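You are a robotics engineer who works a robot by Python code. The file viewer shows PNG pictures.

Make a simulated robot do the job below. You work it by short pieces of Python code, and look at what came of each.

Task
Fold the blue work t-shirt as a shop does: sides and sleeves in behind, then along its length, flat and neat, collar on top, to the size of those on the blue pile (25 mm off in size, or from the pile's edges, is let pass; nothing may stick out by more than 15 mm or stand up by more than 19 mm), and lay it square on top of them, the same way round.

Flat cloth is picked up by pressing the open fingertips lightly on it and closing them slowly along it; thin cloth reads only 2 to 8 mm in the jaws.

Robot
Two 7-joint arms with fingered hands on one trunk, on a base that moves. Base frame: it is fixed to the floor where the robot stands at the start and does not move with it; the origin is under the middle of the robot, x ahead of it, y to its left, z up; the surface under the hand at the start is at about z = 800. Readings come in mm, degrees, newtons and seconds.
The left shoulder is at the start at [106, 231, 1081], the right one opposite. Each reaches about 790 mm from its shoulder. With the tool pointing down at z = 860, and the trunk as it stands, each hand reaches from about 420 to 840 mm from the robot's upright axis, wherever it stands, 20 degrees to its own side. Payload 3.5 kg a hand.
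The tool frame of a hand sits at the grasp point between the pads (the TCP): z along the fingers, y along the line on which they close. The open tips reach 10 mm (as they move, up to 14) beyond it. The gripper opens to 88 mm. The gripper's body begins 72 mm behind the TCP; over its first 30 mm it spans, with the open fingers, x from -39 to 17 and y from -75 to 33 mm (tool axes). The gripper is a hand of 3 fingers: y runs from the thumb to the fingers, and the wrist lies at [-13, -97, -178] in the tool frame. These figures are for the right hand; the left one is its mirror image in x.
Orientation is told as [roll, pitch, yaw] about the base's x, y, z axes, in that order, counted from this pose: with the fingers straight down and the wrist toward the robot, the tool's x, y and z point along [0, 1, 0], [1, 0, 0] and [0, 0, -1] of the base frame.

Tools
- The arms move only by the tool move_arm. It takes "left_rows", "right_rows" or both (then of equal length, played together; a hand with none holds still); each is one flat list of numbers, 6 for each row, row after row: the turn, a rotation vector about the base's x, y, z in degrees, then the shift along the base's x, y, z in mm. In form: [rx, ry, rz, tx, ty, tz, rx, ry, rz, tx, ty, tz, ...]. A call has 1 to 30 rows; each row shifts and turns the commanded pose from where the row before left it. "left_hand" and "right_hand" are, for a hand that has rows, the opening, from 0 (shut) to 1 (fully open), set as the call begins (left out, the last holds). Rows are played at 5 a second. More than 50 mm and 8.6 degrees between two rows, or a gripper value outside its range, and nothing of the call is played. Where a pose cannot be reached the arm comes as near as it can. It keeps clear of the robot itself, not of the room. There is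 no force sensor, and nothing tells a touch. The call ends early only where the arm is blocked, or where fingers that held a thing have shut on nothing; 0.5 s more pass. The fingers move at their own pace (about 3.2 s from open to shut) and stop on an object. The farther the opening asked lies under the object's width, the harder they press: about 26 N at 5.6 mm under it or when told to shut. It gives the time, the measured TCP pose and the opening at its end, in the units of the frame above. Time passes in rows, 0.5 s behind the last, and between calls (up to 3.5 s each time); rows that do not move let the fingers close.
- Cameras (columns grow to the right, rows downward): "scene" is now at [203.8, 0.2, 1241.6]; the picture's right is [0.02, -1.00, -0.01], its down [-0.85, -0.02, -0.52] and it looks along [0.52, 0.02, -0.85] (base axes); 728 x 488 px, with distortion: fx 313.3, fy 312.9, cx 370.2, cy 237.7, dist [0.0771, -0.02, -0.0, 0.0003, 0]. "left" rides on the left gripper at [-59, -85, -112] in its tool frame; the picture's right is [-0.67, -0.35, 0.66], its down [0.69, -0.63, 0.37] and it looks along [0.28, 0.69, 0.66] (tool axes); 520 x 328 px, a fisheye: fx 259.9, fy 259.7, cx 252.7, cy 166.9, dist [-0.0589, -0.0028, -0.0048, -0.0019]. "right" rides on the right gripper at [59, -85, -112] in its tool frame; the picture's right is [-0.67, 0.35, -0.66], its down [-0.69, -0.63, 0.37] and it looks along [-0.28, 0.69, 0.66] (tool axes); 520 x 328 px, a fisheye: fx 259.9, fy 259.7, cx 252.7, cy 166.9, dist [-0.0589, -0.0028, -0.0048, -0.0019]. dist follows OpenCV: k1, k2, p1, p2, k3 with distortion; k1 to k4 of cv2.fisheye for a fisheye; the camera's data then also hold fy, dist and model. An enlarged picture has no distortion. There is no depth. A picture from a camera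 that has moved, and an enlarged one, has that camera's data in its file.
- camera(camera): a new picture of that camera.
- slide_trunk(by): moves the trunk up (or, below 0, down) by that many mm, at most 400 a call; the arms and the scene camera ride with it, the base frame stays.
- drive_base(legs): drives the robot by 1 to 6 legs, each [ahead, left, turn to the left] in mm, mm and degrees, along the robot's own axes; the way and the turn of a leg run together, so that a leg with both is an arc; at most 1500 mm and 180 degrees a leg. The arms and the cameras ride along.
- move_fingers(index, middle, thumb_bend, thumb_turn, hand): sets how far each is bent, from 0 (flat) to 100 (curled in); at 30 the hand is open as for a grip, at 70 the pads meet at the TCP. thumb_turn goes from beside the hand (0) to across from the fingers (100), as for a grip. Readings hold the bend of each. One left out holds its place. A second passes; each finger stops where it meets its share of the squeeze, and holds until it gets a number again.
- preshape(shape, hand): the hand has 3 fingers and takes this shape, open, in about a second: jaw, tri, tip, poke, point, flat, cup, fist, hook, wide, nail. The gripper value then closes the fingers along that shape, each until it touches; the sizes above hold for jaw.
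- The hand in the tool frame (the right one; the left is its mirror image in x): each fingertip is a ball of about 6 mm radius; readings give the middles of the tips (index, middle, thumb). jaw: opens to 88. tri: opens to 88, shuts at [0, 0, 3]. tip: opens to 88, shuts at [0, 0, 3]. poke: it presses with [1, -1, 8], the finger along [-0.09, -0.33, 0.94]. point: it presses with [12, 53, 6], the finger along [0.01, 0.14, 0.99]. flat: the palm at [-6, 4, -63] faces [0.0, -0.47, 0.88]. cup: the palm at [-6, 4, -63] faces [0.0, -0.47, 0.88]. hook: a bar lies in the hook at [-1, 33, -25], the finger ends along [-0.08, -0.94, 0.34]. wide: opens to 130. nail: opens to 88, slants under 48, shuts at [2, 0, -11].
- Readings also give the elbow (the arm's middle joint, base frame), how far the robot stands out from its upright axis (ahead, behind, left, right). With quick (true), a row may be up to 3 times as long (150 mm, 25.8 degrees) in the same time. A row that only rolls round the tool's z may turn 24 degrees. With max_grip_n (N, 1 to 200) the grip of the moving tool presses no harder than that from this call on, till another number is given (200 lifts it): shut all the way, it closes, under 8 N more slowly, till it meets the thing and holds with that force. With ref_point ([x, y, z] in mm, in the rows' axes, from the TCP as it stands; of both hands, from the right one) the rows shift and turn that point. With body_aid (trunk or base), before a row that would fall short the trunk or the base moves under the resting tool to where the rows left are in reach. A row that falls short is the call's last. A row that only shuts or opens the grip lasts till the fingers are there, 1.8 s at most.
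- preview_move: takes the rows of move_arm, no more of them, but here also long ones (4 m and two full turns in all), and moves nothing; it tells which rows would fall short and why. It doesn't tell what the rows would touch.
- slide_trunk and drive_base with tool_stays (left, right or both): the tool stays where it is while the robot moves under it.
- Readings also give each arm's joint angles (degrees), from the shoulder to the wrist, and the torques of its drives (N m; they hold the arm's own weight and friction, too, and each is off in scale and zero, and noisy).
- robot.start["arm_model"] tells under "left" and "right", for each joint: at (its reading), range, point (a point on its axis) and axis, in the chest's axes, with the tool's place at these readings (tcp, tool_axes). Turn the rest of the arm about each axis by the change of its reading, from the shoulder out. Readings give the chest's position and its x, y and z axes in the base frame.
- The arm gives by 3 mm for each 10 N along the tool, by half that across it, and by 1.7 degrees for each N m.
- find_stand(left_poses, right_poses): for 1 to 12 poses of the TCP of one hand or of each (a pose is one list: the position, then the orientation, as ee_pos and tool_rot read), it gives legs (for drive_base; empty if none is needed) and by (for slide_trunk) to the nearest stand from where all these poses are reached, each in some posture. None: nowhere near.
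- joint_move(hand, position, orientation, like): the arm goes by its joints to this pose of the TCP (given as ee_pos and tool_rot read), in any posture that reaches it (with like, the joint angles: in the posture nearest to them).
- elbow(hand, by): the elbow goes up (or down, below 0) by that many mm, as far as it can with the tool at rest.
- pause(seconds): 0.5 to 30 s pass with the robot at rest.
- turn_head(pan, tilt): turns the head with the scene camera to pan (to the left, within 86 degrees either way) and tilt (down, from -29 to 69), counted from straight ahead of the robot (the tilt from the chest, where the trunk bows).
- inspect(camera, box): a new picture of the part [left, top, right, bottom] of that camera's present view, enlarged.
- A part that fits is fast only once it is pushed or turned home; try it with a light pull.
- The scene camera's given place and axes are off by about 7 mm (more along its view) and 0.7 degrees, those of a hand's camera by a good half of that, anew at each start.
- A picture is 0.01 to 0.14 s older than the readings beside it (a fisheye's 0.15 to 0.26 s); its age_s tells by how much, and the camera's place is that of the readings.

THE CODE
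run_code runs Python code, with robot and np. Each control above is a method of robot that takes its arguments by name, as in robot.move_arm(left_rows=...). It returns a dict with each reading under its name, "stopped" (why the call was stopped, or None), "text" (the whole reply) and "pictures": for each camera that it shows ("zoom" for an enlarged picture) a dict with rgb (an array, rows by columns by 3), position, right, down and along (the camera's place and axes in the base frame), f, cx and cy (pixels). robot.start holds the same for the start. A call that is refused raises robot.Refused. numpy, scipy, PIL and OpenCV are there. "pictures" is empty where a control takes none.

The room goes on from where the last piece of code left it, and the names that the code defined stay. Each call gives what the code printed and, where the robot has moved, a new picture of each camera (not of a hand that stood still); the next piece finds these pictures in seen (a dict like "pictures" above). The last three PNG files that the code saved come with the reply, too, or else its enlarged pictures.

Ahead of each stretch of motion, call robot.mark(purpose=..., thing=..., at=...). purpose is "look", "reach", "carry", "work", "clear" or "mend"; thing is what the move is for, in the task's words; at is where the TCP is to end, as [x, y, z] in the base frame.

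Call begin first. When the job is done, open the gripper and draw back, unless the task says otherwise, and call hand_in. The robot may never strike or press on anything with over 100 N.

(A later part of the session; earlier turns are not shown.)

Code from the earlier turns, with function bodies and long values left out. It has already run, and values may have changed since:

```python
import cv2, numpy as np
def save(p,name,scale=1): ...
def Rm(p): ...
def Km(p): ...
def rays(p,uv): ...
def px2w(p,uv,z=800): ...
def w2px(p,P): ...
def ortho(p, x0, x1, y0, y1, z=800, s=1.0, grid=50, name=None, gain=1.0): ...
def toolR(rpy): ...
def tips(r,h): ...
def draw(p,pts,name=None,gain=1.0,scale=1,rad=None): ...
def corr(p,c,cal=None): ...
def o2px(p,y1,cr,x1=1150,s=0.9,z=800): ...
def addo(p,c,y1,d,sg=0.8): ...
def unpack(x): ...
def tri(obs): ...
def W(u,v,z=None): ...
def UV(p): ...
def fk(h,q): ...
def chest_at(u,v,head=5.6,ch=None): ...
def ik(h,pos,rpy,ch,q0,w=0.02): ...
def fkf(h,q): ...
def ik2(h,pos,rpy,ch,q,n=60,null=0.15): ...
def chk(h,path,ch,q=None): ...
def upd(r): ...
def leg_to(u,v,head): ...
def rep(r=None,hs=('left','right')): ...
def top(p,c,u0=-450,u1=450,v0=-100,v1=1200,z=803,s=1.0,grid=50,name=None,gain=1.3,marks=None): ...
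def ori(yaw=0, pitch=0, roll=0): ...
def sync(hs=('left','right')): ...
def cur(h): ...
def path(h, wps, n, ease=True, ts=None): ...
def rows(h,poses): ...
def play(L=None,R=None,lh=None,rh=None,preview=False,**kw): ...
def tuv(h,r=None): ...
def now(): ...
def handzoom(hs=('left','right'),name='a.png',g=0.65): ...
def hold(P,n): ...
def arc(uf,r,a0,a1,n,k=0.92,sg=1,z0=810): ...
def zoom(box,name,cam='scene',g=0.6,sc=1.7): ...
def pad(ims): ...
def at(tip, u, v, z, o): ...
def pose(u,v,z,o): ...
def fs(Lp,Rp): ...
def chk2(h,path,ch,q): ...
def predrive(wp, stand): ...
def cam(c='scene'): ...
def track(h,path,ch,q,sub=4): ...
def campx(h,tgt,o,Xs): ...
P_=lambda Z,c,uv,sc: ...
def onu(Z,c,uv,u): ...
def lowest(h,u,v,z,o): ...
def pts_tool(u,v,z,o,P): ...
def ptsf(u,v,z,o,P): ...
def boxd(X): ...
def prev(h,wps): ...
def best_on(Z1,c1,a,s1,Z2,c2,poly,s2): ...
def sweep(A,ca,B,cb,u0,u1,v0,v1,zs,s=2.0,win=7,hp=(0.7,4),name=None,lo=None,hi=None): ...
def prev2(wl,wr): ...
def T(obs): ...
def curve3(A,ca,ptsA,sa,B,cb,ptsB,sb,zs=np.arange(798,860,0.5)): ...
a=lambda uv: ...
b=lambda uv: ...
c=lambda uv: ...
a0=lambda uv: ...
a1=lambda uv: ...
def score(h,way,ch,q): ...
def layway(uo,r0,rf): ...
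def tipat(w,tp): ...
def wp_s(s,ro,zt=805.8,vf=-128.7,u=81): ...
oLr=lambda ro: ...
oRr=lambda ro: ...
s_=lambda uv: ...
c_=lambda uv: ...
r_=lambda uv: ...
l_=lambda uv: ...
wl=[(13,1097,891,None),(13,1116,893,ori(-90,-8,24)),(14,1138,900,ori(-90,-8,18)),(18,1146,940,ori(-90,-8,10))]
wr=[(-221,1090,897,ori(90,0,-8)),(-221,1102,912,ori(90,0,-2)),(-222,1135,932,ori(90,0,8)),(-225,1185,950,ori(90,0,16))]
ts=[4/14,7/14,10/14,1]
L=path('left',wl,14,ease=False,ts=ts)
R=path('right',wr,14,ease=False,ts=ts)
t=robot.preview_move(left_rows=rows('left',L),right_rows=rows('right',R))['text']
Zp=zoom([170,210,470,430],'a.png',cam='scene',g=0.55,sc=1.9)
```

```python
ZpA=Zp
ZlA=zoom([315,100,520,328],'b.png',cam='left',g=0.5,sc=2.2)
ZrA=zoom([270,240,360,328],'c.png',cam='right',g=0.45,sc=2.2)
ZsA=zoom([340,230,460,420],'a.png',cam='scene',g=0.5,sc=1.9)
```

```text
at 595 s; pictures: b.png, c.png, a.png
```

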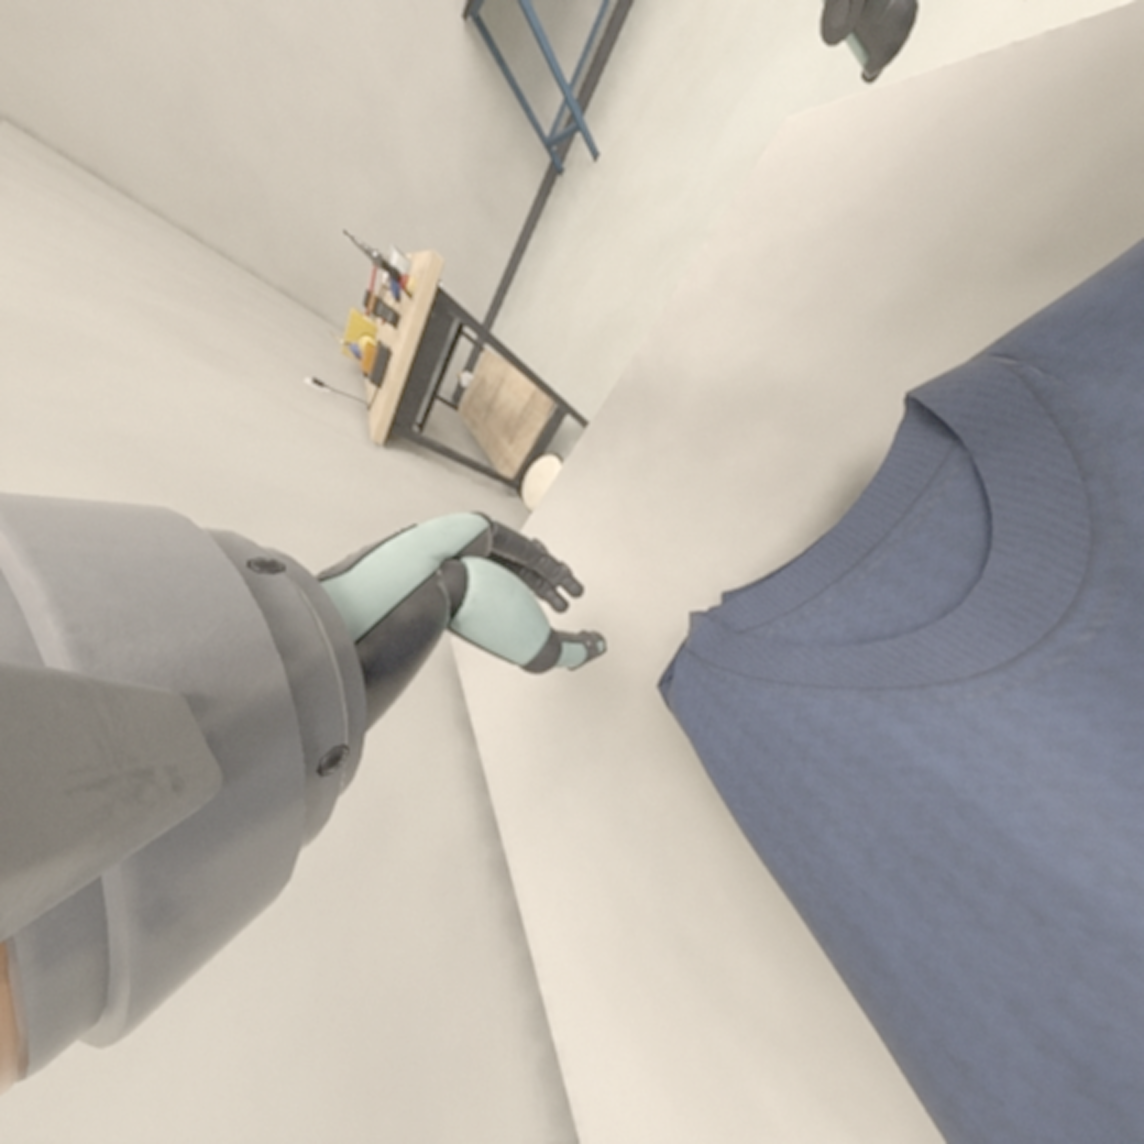

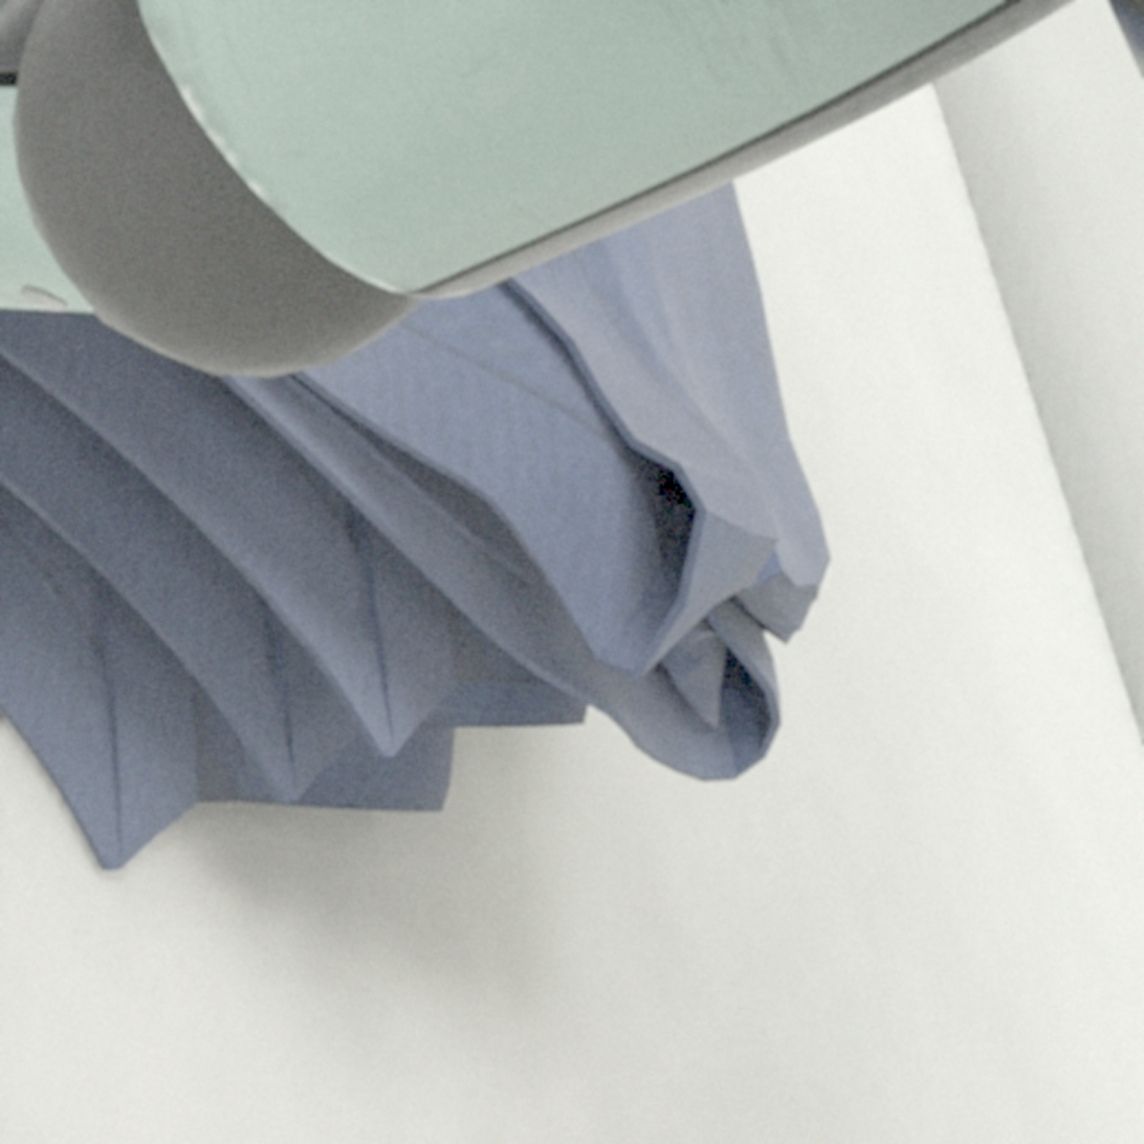

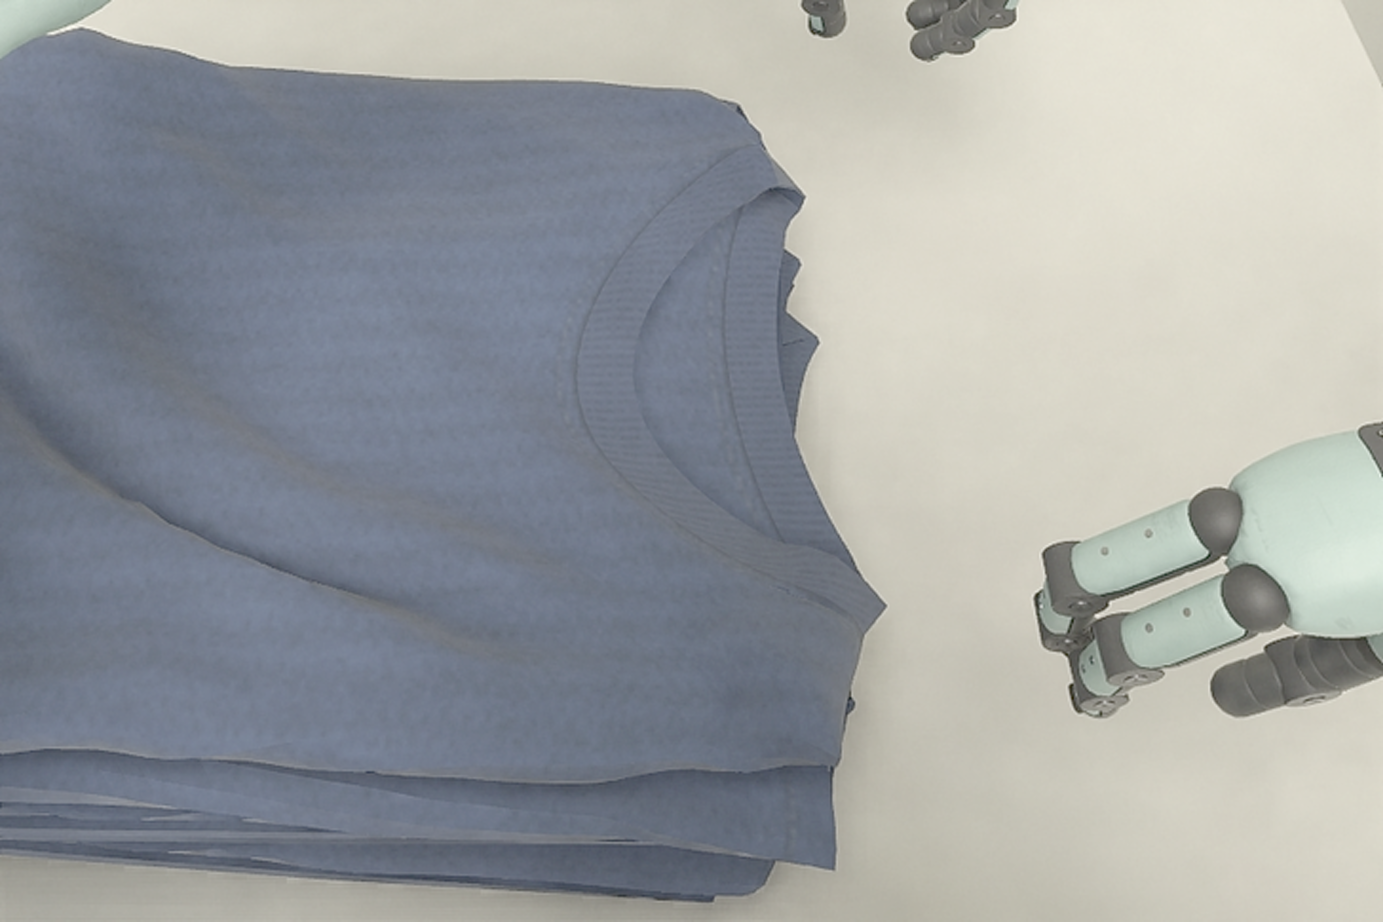

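```python
s_=lambda uv:P_(ZsA,'scene',uv,1.9); r_=lambda uv:P_(ZrA,'right',uv,2.2); l_=lambda uv:P_(ZlA,'left',uv,2.2)
print('far collar pt'); T([s_((805,197)),r_((635,672)),l_((692,613))])
print('pleat'); T([s_((770,188)),r_((705,512))]); T([s_((762,146)),r_((777,542))])
print('far sh'); T([s_((705,92)),r_((828,560))]); T([s_((735,104)),r_((788,640))])
print('near collar pt'); T([s_((886,605)),l_((905,402))])
wl=[(25,1080,958,ori(-90,-8,8)),(40,880,965,ori(-90,-6,2)),(55,745,945,ori(-90,-4,-4))]
L=path('left',wl,14)
t=robot.preview_move(left_rows=rows('left',L))['text']; print(t[:200]); assert t.startswith('every row')
robot.mark(purpose='reach',thing="blue t-shirt's far-left corner, to square it",at=L[-1][0].tolist())
r=play(L,None)
Zp=zoom([170,210,470,430],'a.png',cam='scene',g=0.55,sc=1.9)
Zl1=zoom([230,0,520,260],'b.png',cam='left',g=0.5,sc=2.2)
```

```text
far collar pt
[ -17.6 1121.2] 881.2 [0.6, 0.2, 0.7]
pleat
[ -24.3 1106.9] 897.2 [1.5, 1.5]
[  -8.4 1104.3] 900.1 [0.0, 0.0]
far sh
[  26.  1085.8] 891.1 [0.0, 0.0]
[  24.4 1097.6] 884.3 [1.2, 1.2]
near collar pt
[-166.1 1134.2] 857.7 [0.9, 0.9]
every row is in reach
left fingertips at the last pose, as now bent (base frame): [[760.0, -685.0, 942.0], [774.0, -684.0, 942.0], [761.0, -647.0, 941.0]]
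t 598.7 stopped None base [-527.5 1017.6] 6.5 chest 1146.2
  left [ 54.5 745.1] 944.5 [4.0, -3.8, -84.5] w 26.1 q [66.3, 56.0, -41.5, 63.4, 141.1, -98.9, -46.1] tq [13.4, 6.74, 5.83, 1.44, 0.48, 0.34, 0.14]
   left meas-cmd [-0.5 -0.1 -0.5] tips [[-5.1, 18.2, 3.5], [8.7, 18.4, 4.3], [0.3, -18.9, 1.8]]
at 599 s; pictures: scene, left, a.png, b.png
```

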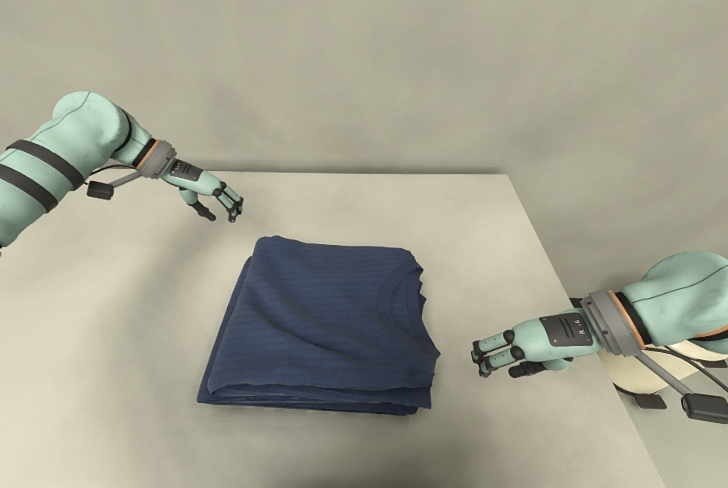

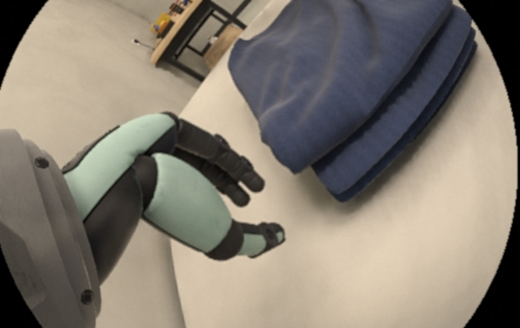

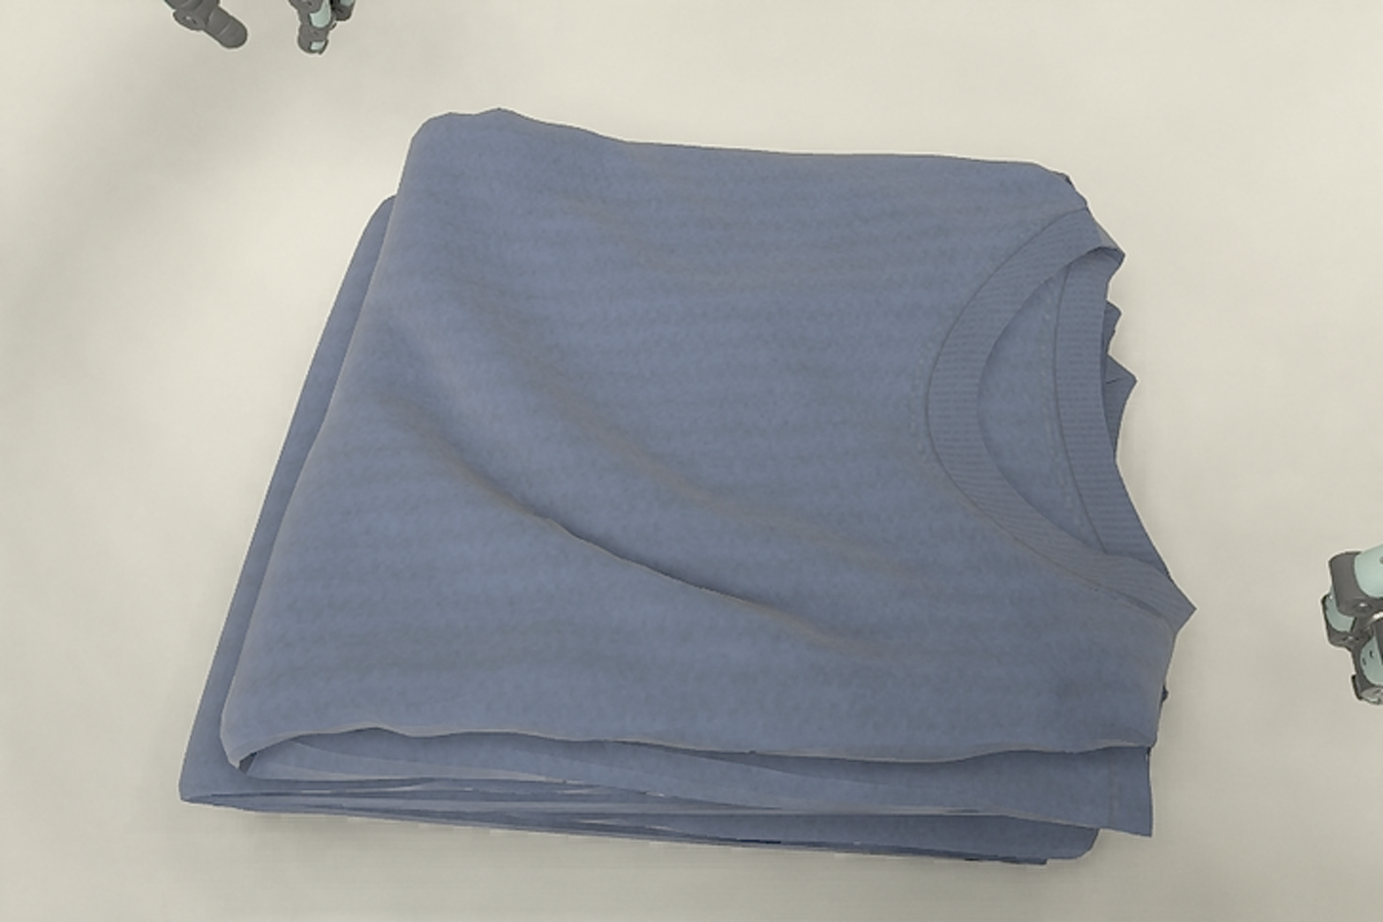

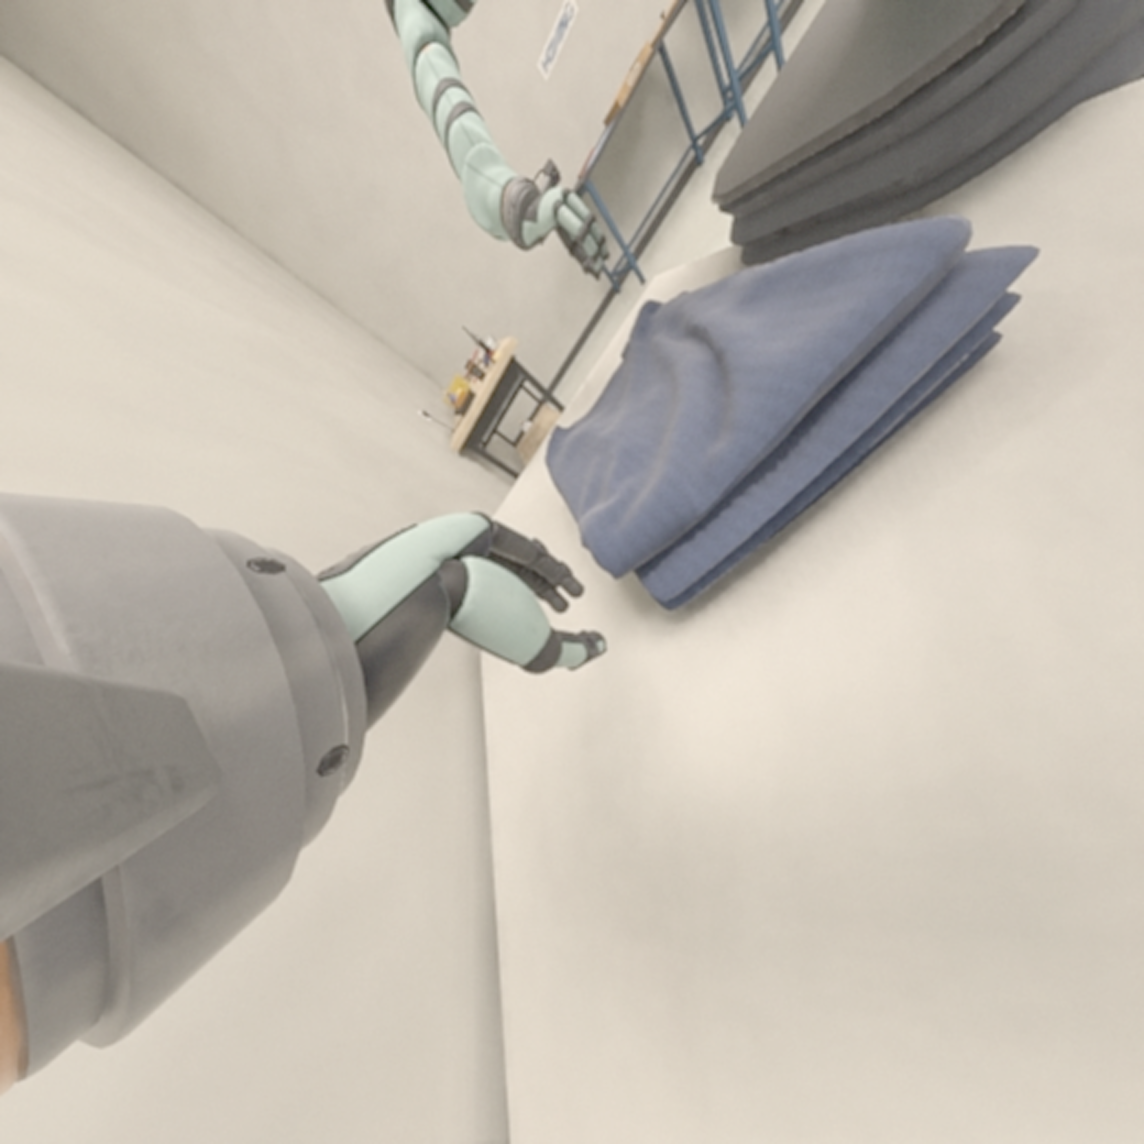

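```python
Zl2=zoom([225,30,405,210],'b.png',cam='left',g=0.5,sc=2.2)
Zl3=zoom([300,0,490,150],'x.png',cam='left',g=0.5,sc=2.2)
Zs2=zoom([220,225,340,310],'c.png',cam='scene',g=0.5,sc=1.9)
Zm,Q=sweep(Zp,'scene',Zl2,'left',-130,80,780,1040,np.arange(862,925,1.0),name='a.png',win=7)
```

```text
at 599 s; pictures: x.png, c.png, a.png
```

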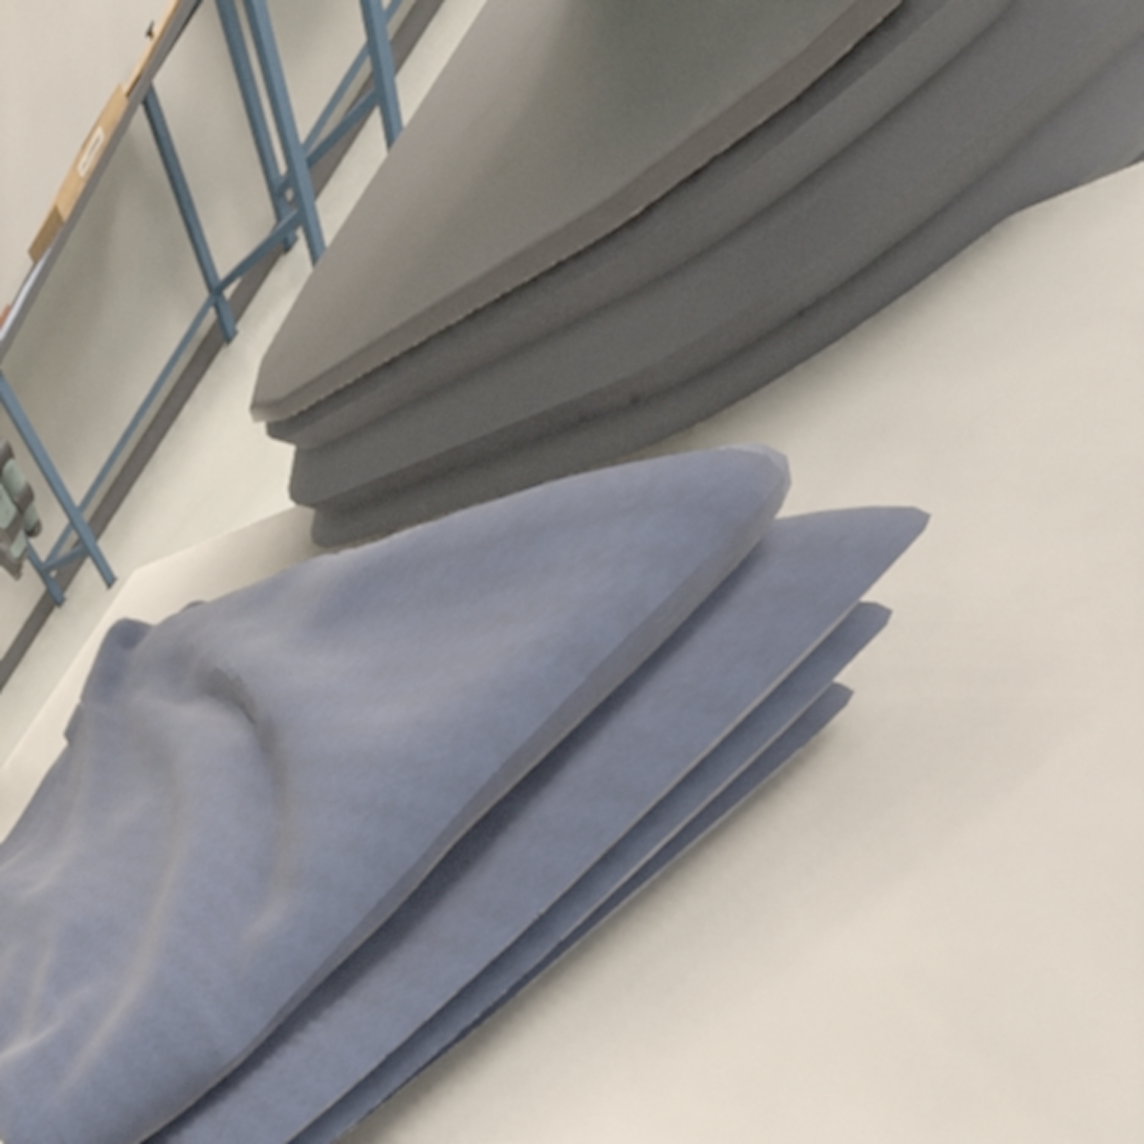

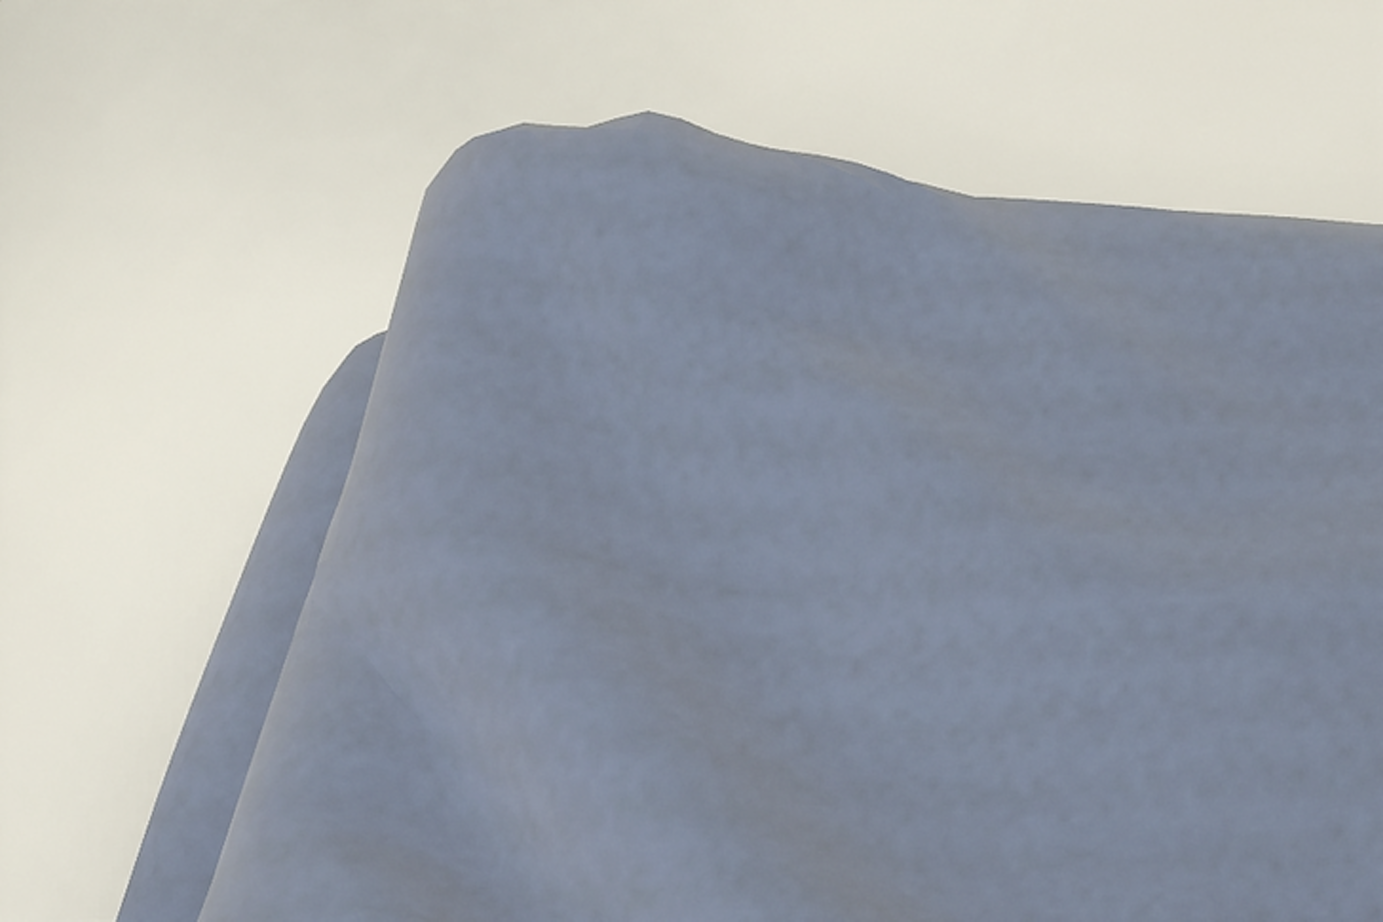

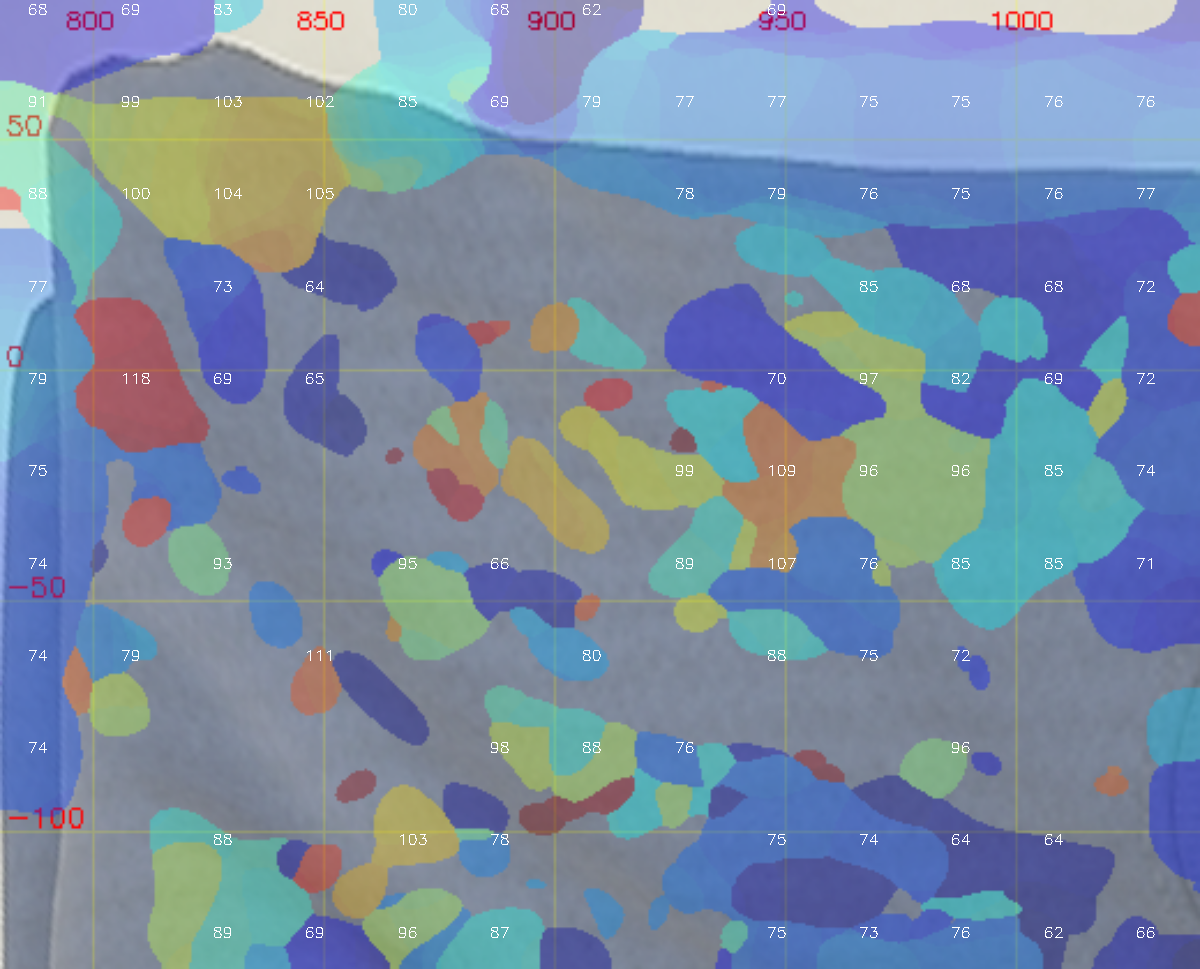

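```python
save(255*(Zl2['rgb']/255.)**0.5,'a.png',2.2)
Zl4=zoom([245,115,345,205],'b.png',cam='left',g=0.5,sc=2.2)
ZrB=zoom([225,85,345,235],'c.png',cam='right',g=0.45,sc=2.2)
```

```text
at 599 s; pictures: a.png, b.png, c.png
```

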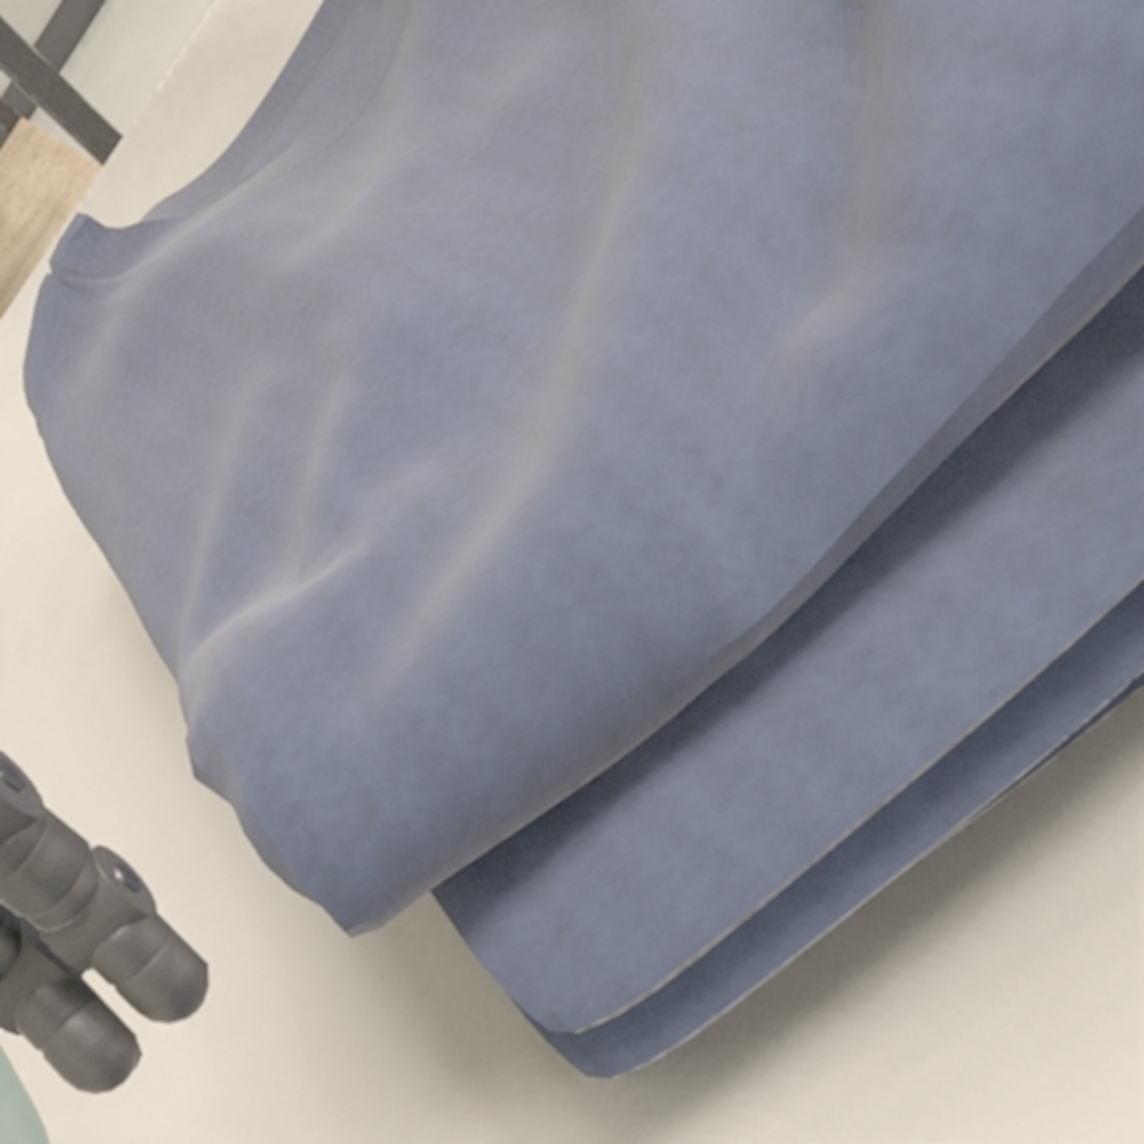

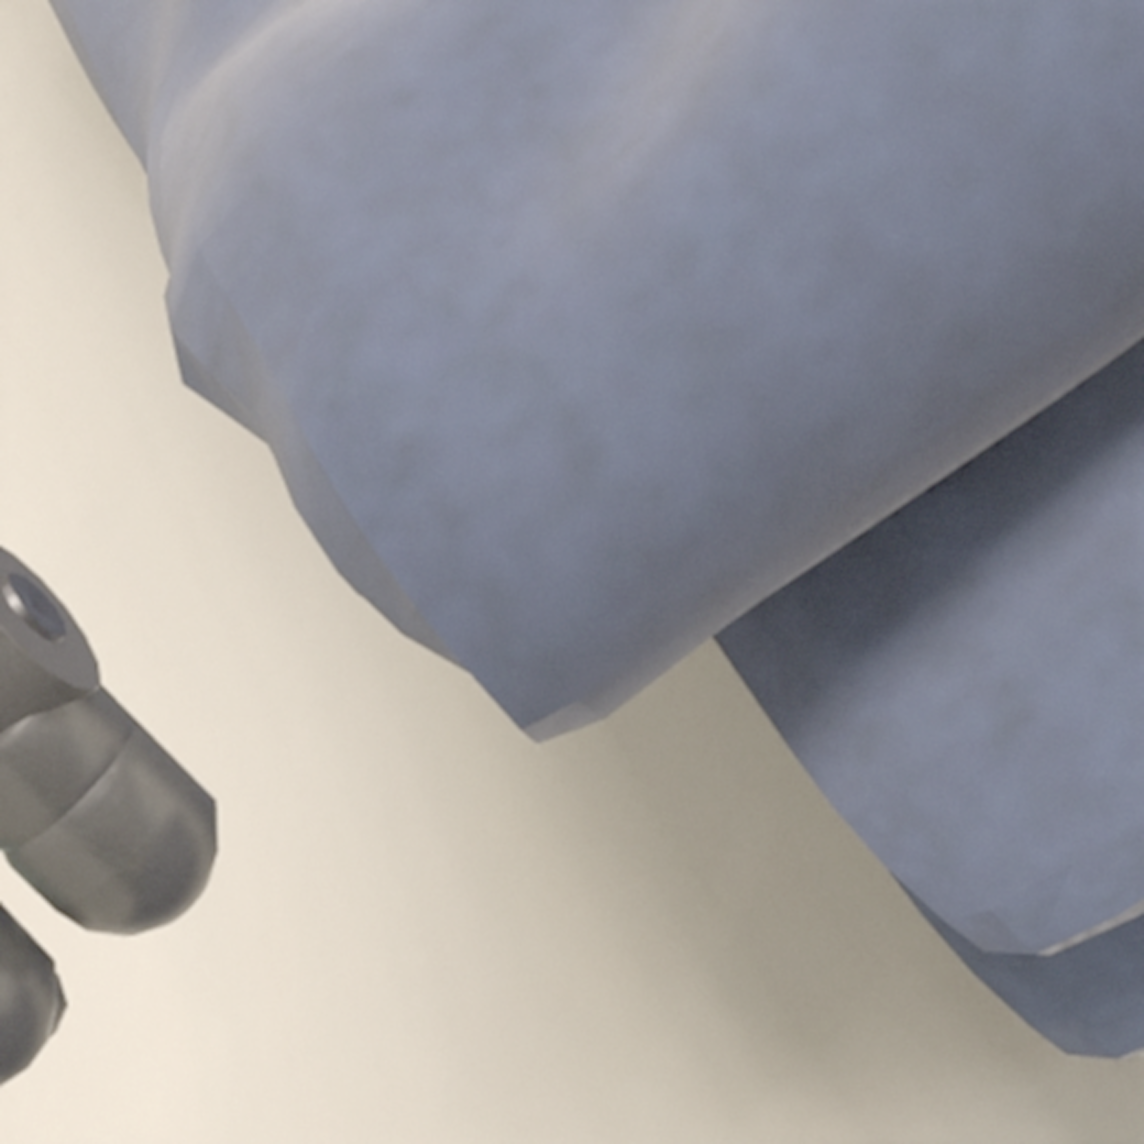

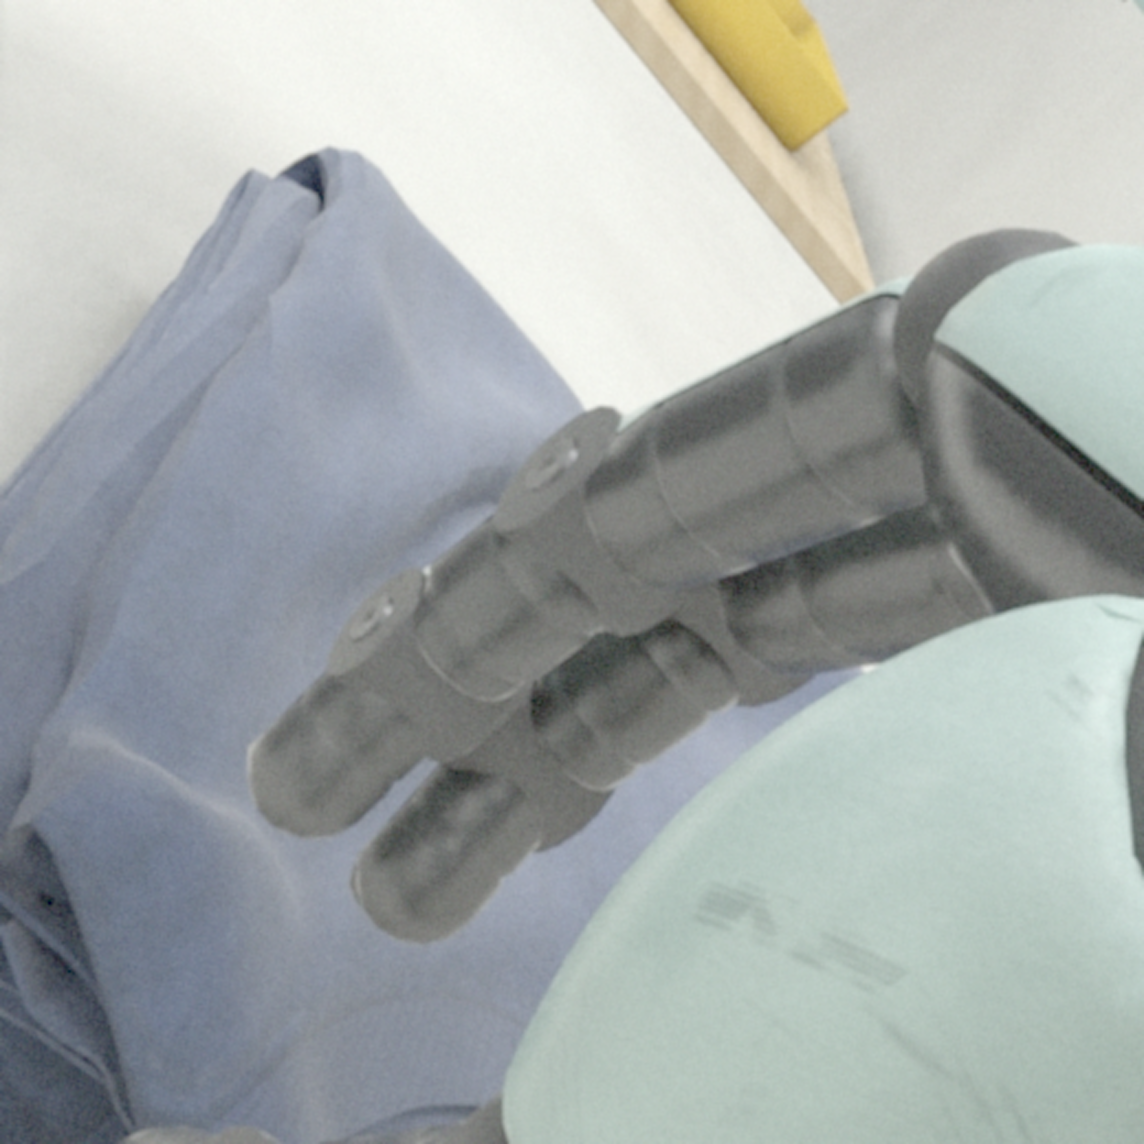

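```python
s_=lambda uv:P_(Zs2,'scene',uv,1.9); l_=lambda uv:P_(Zl4,'left',uv,2.2)
for a,b in [((648,112),(183,380)),((588,127),(270,445)),((525,123),(335,565)),((472,138),(405,635)),((427,190),(470,672)),((427,190),(535,740)),((470,140),(535,740)),((357,345),(1045,955))]:
    print(a,b,end=' '); T([s_(a),l_(b)])
print('fold, scene silhouette vs left silhouette')
curve3(Zp,'scene',[(402,180),(370,285),(330,410),(285,510),(250,610),(225,700)],1.9,Zl1,'left',[(617,577),(660,553),(720,497),(780,440),(850,370),(920,300),(968,245)],2.2,zs=np.arange(850,920,0.5))
print('far edge')
curve3(Zs2,'scene',[(715,133),(850,163),(975,197),(1200,212),(1380,224)],1.9,Zl2,'left',[(190,750),(180,690),(140,610),(80,520),(45,440),(27,380)],2.2,zs=np.arange(850,920,0.5))
print('near-left'); s2=lambda uv:P_(Zp,'scene',uv,1.9); r2=lambda uv:P_(ZrB,'right',uv,2.2); l3=lambda uv:P_(Zl3,'left',uv,2.2)
T([s2((240,765)),l3((785,460)),r2((328,148))]); T([s2((182,798)),l3((928,516)),r2((250,172))]); T([s2((375,728)),r2((272,300))])
ql=corr(Zl4,'left'); print(UV(ql['position']),ql['position'][2])
```

```text
(648, 112) (183, 380) [ 45.5 838.8] 906.0 [0.8, 0.8]
(588, 127) (270, 445) [ 43.5 827.7] 903.3 [0.3, 0.3]
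(525, 123) (335, 565) [ 45.9 815. ] 900.8 [0.3, 0.3]
(472, 138) (405, 635) [ 44.6 805.3] 898.7 [0.0, 0.0]
(427, 190) (470, 672) [ 39.9 798.4] 894.6 [3.5, 3.5]
(427, 190) (535, 740) [ 42.5 795.6] 888.7 [1.5, 1.5]
(470, 140) (535, 740) [ 47.9 800.1] 888.8 [4.1, 4.1]
(357, 345) (1045, 955) [ 31.8 775. ] 853.4 [0.8, 0.8]
fold, scene silhouette vs left silhouette
   [ 21. 794.] 882.0 e 0.2
   [-33. 792.] 874.5 e 0.1
   [-93. 792.] 872.5 e 0.2
   [-139.  789.] 876.5 e 0.2
   [-178.  789.] 876.5 e 0.1
   [-210.  791.] 877.5 e 0.1
far edge
   [ 39. 852.] 906.0 e 3.9
   [ 45. 873.] 892.0 e 2.1
   [ 50. 893.] 877.5 e 2.8
   [ 45. 936.] 879.5 e 0.1
   [ 46. 969.] 875.5 e 0.3
near-left
[-228.1  802.5] 879.3 [3.5, 2.3, 3.9]
[-233.2  776.9] 852.6 [1.1, 1.3, 0.3]
[-210.6  836.9] 854.0 [0.2, 0.2]
[-10.7 650.8] 1047.4539748875611
at 599 s; pictures: none, as the robot has not moved
```

```python
oL=ori(-90,-4,2)
wl=[(30,800,938,oL),(23,827,915,oL),(22,826,893,oL),(21,821,884,oL)]
L=path('left',wl,11,ts=[0.3,0.55,0.8,1])
t=robot.preview_move(left_rows=rows('left',L))['text']; print(t[:200]); assert t.startswith('every row')
robot.mark(purpose='work',thing="blue t-shirt: press the fold's far corner flat",at=L[-1][0].tolist())
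r=play(L,None)
Zp=zoom([170,210,470,430],'a.png',cam='scene',g=0.55,sc=1.9)
Zl1=zoom([200,60,440,300],'b.png',cam='left',g=0.5,sc=2.2)
```

```text
every row is in reach
left fingertips at the last pose, as now bent (base frame): [[733.0, -763.0, 879.0], [747.0, -763.0, 879.0], [734.0, -726.0, 882.0]]
t 601.9 stopped None base [-527.5 1017.6] 6.5 chest 1146.5
  left [ 20.9 821.1] 883.7 [3.9, 1.9, -84.5] w 23.8 q [61.8, 53.1, -47.7, 80.0, 124.9, -83.9, -38.0] tq [11.56, 6.84, 6.13, 0.75, 0.32, 0.06, 0.08]
   left meas-cmd [-0.1 -0.1 -0.3] tips [[-5.1, 18.2, 3.5], [8.7, 18.4, 4.3], [-0.6, -19.2, 3.4]]
at 602 s; pictures: scene, left, a.png, b.png
```

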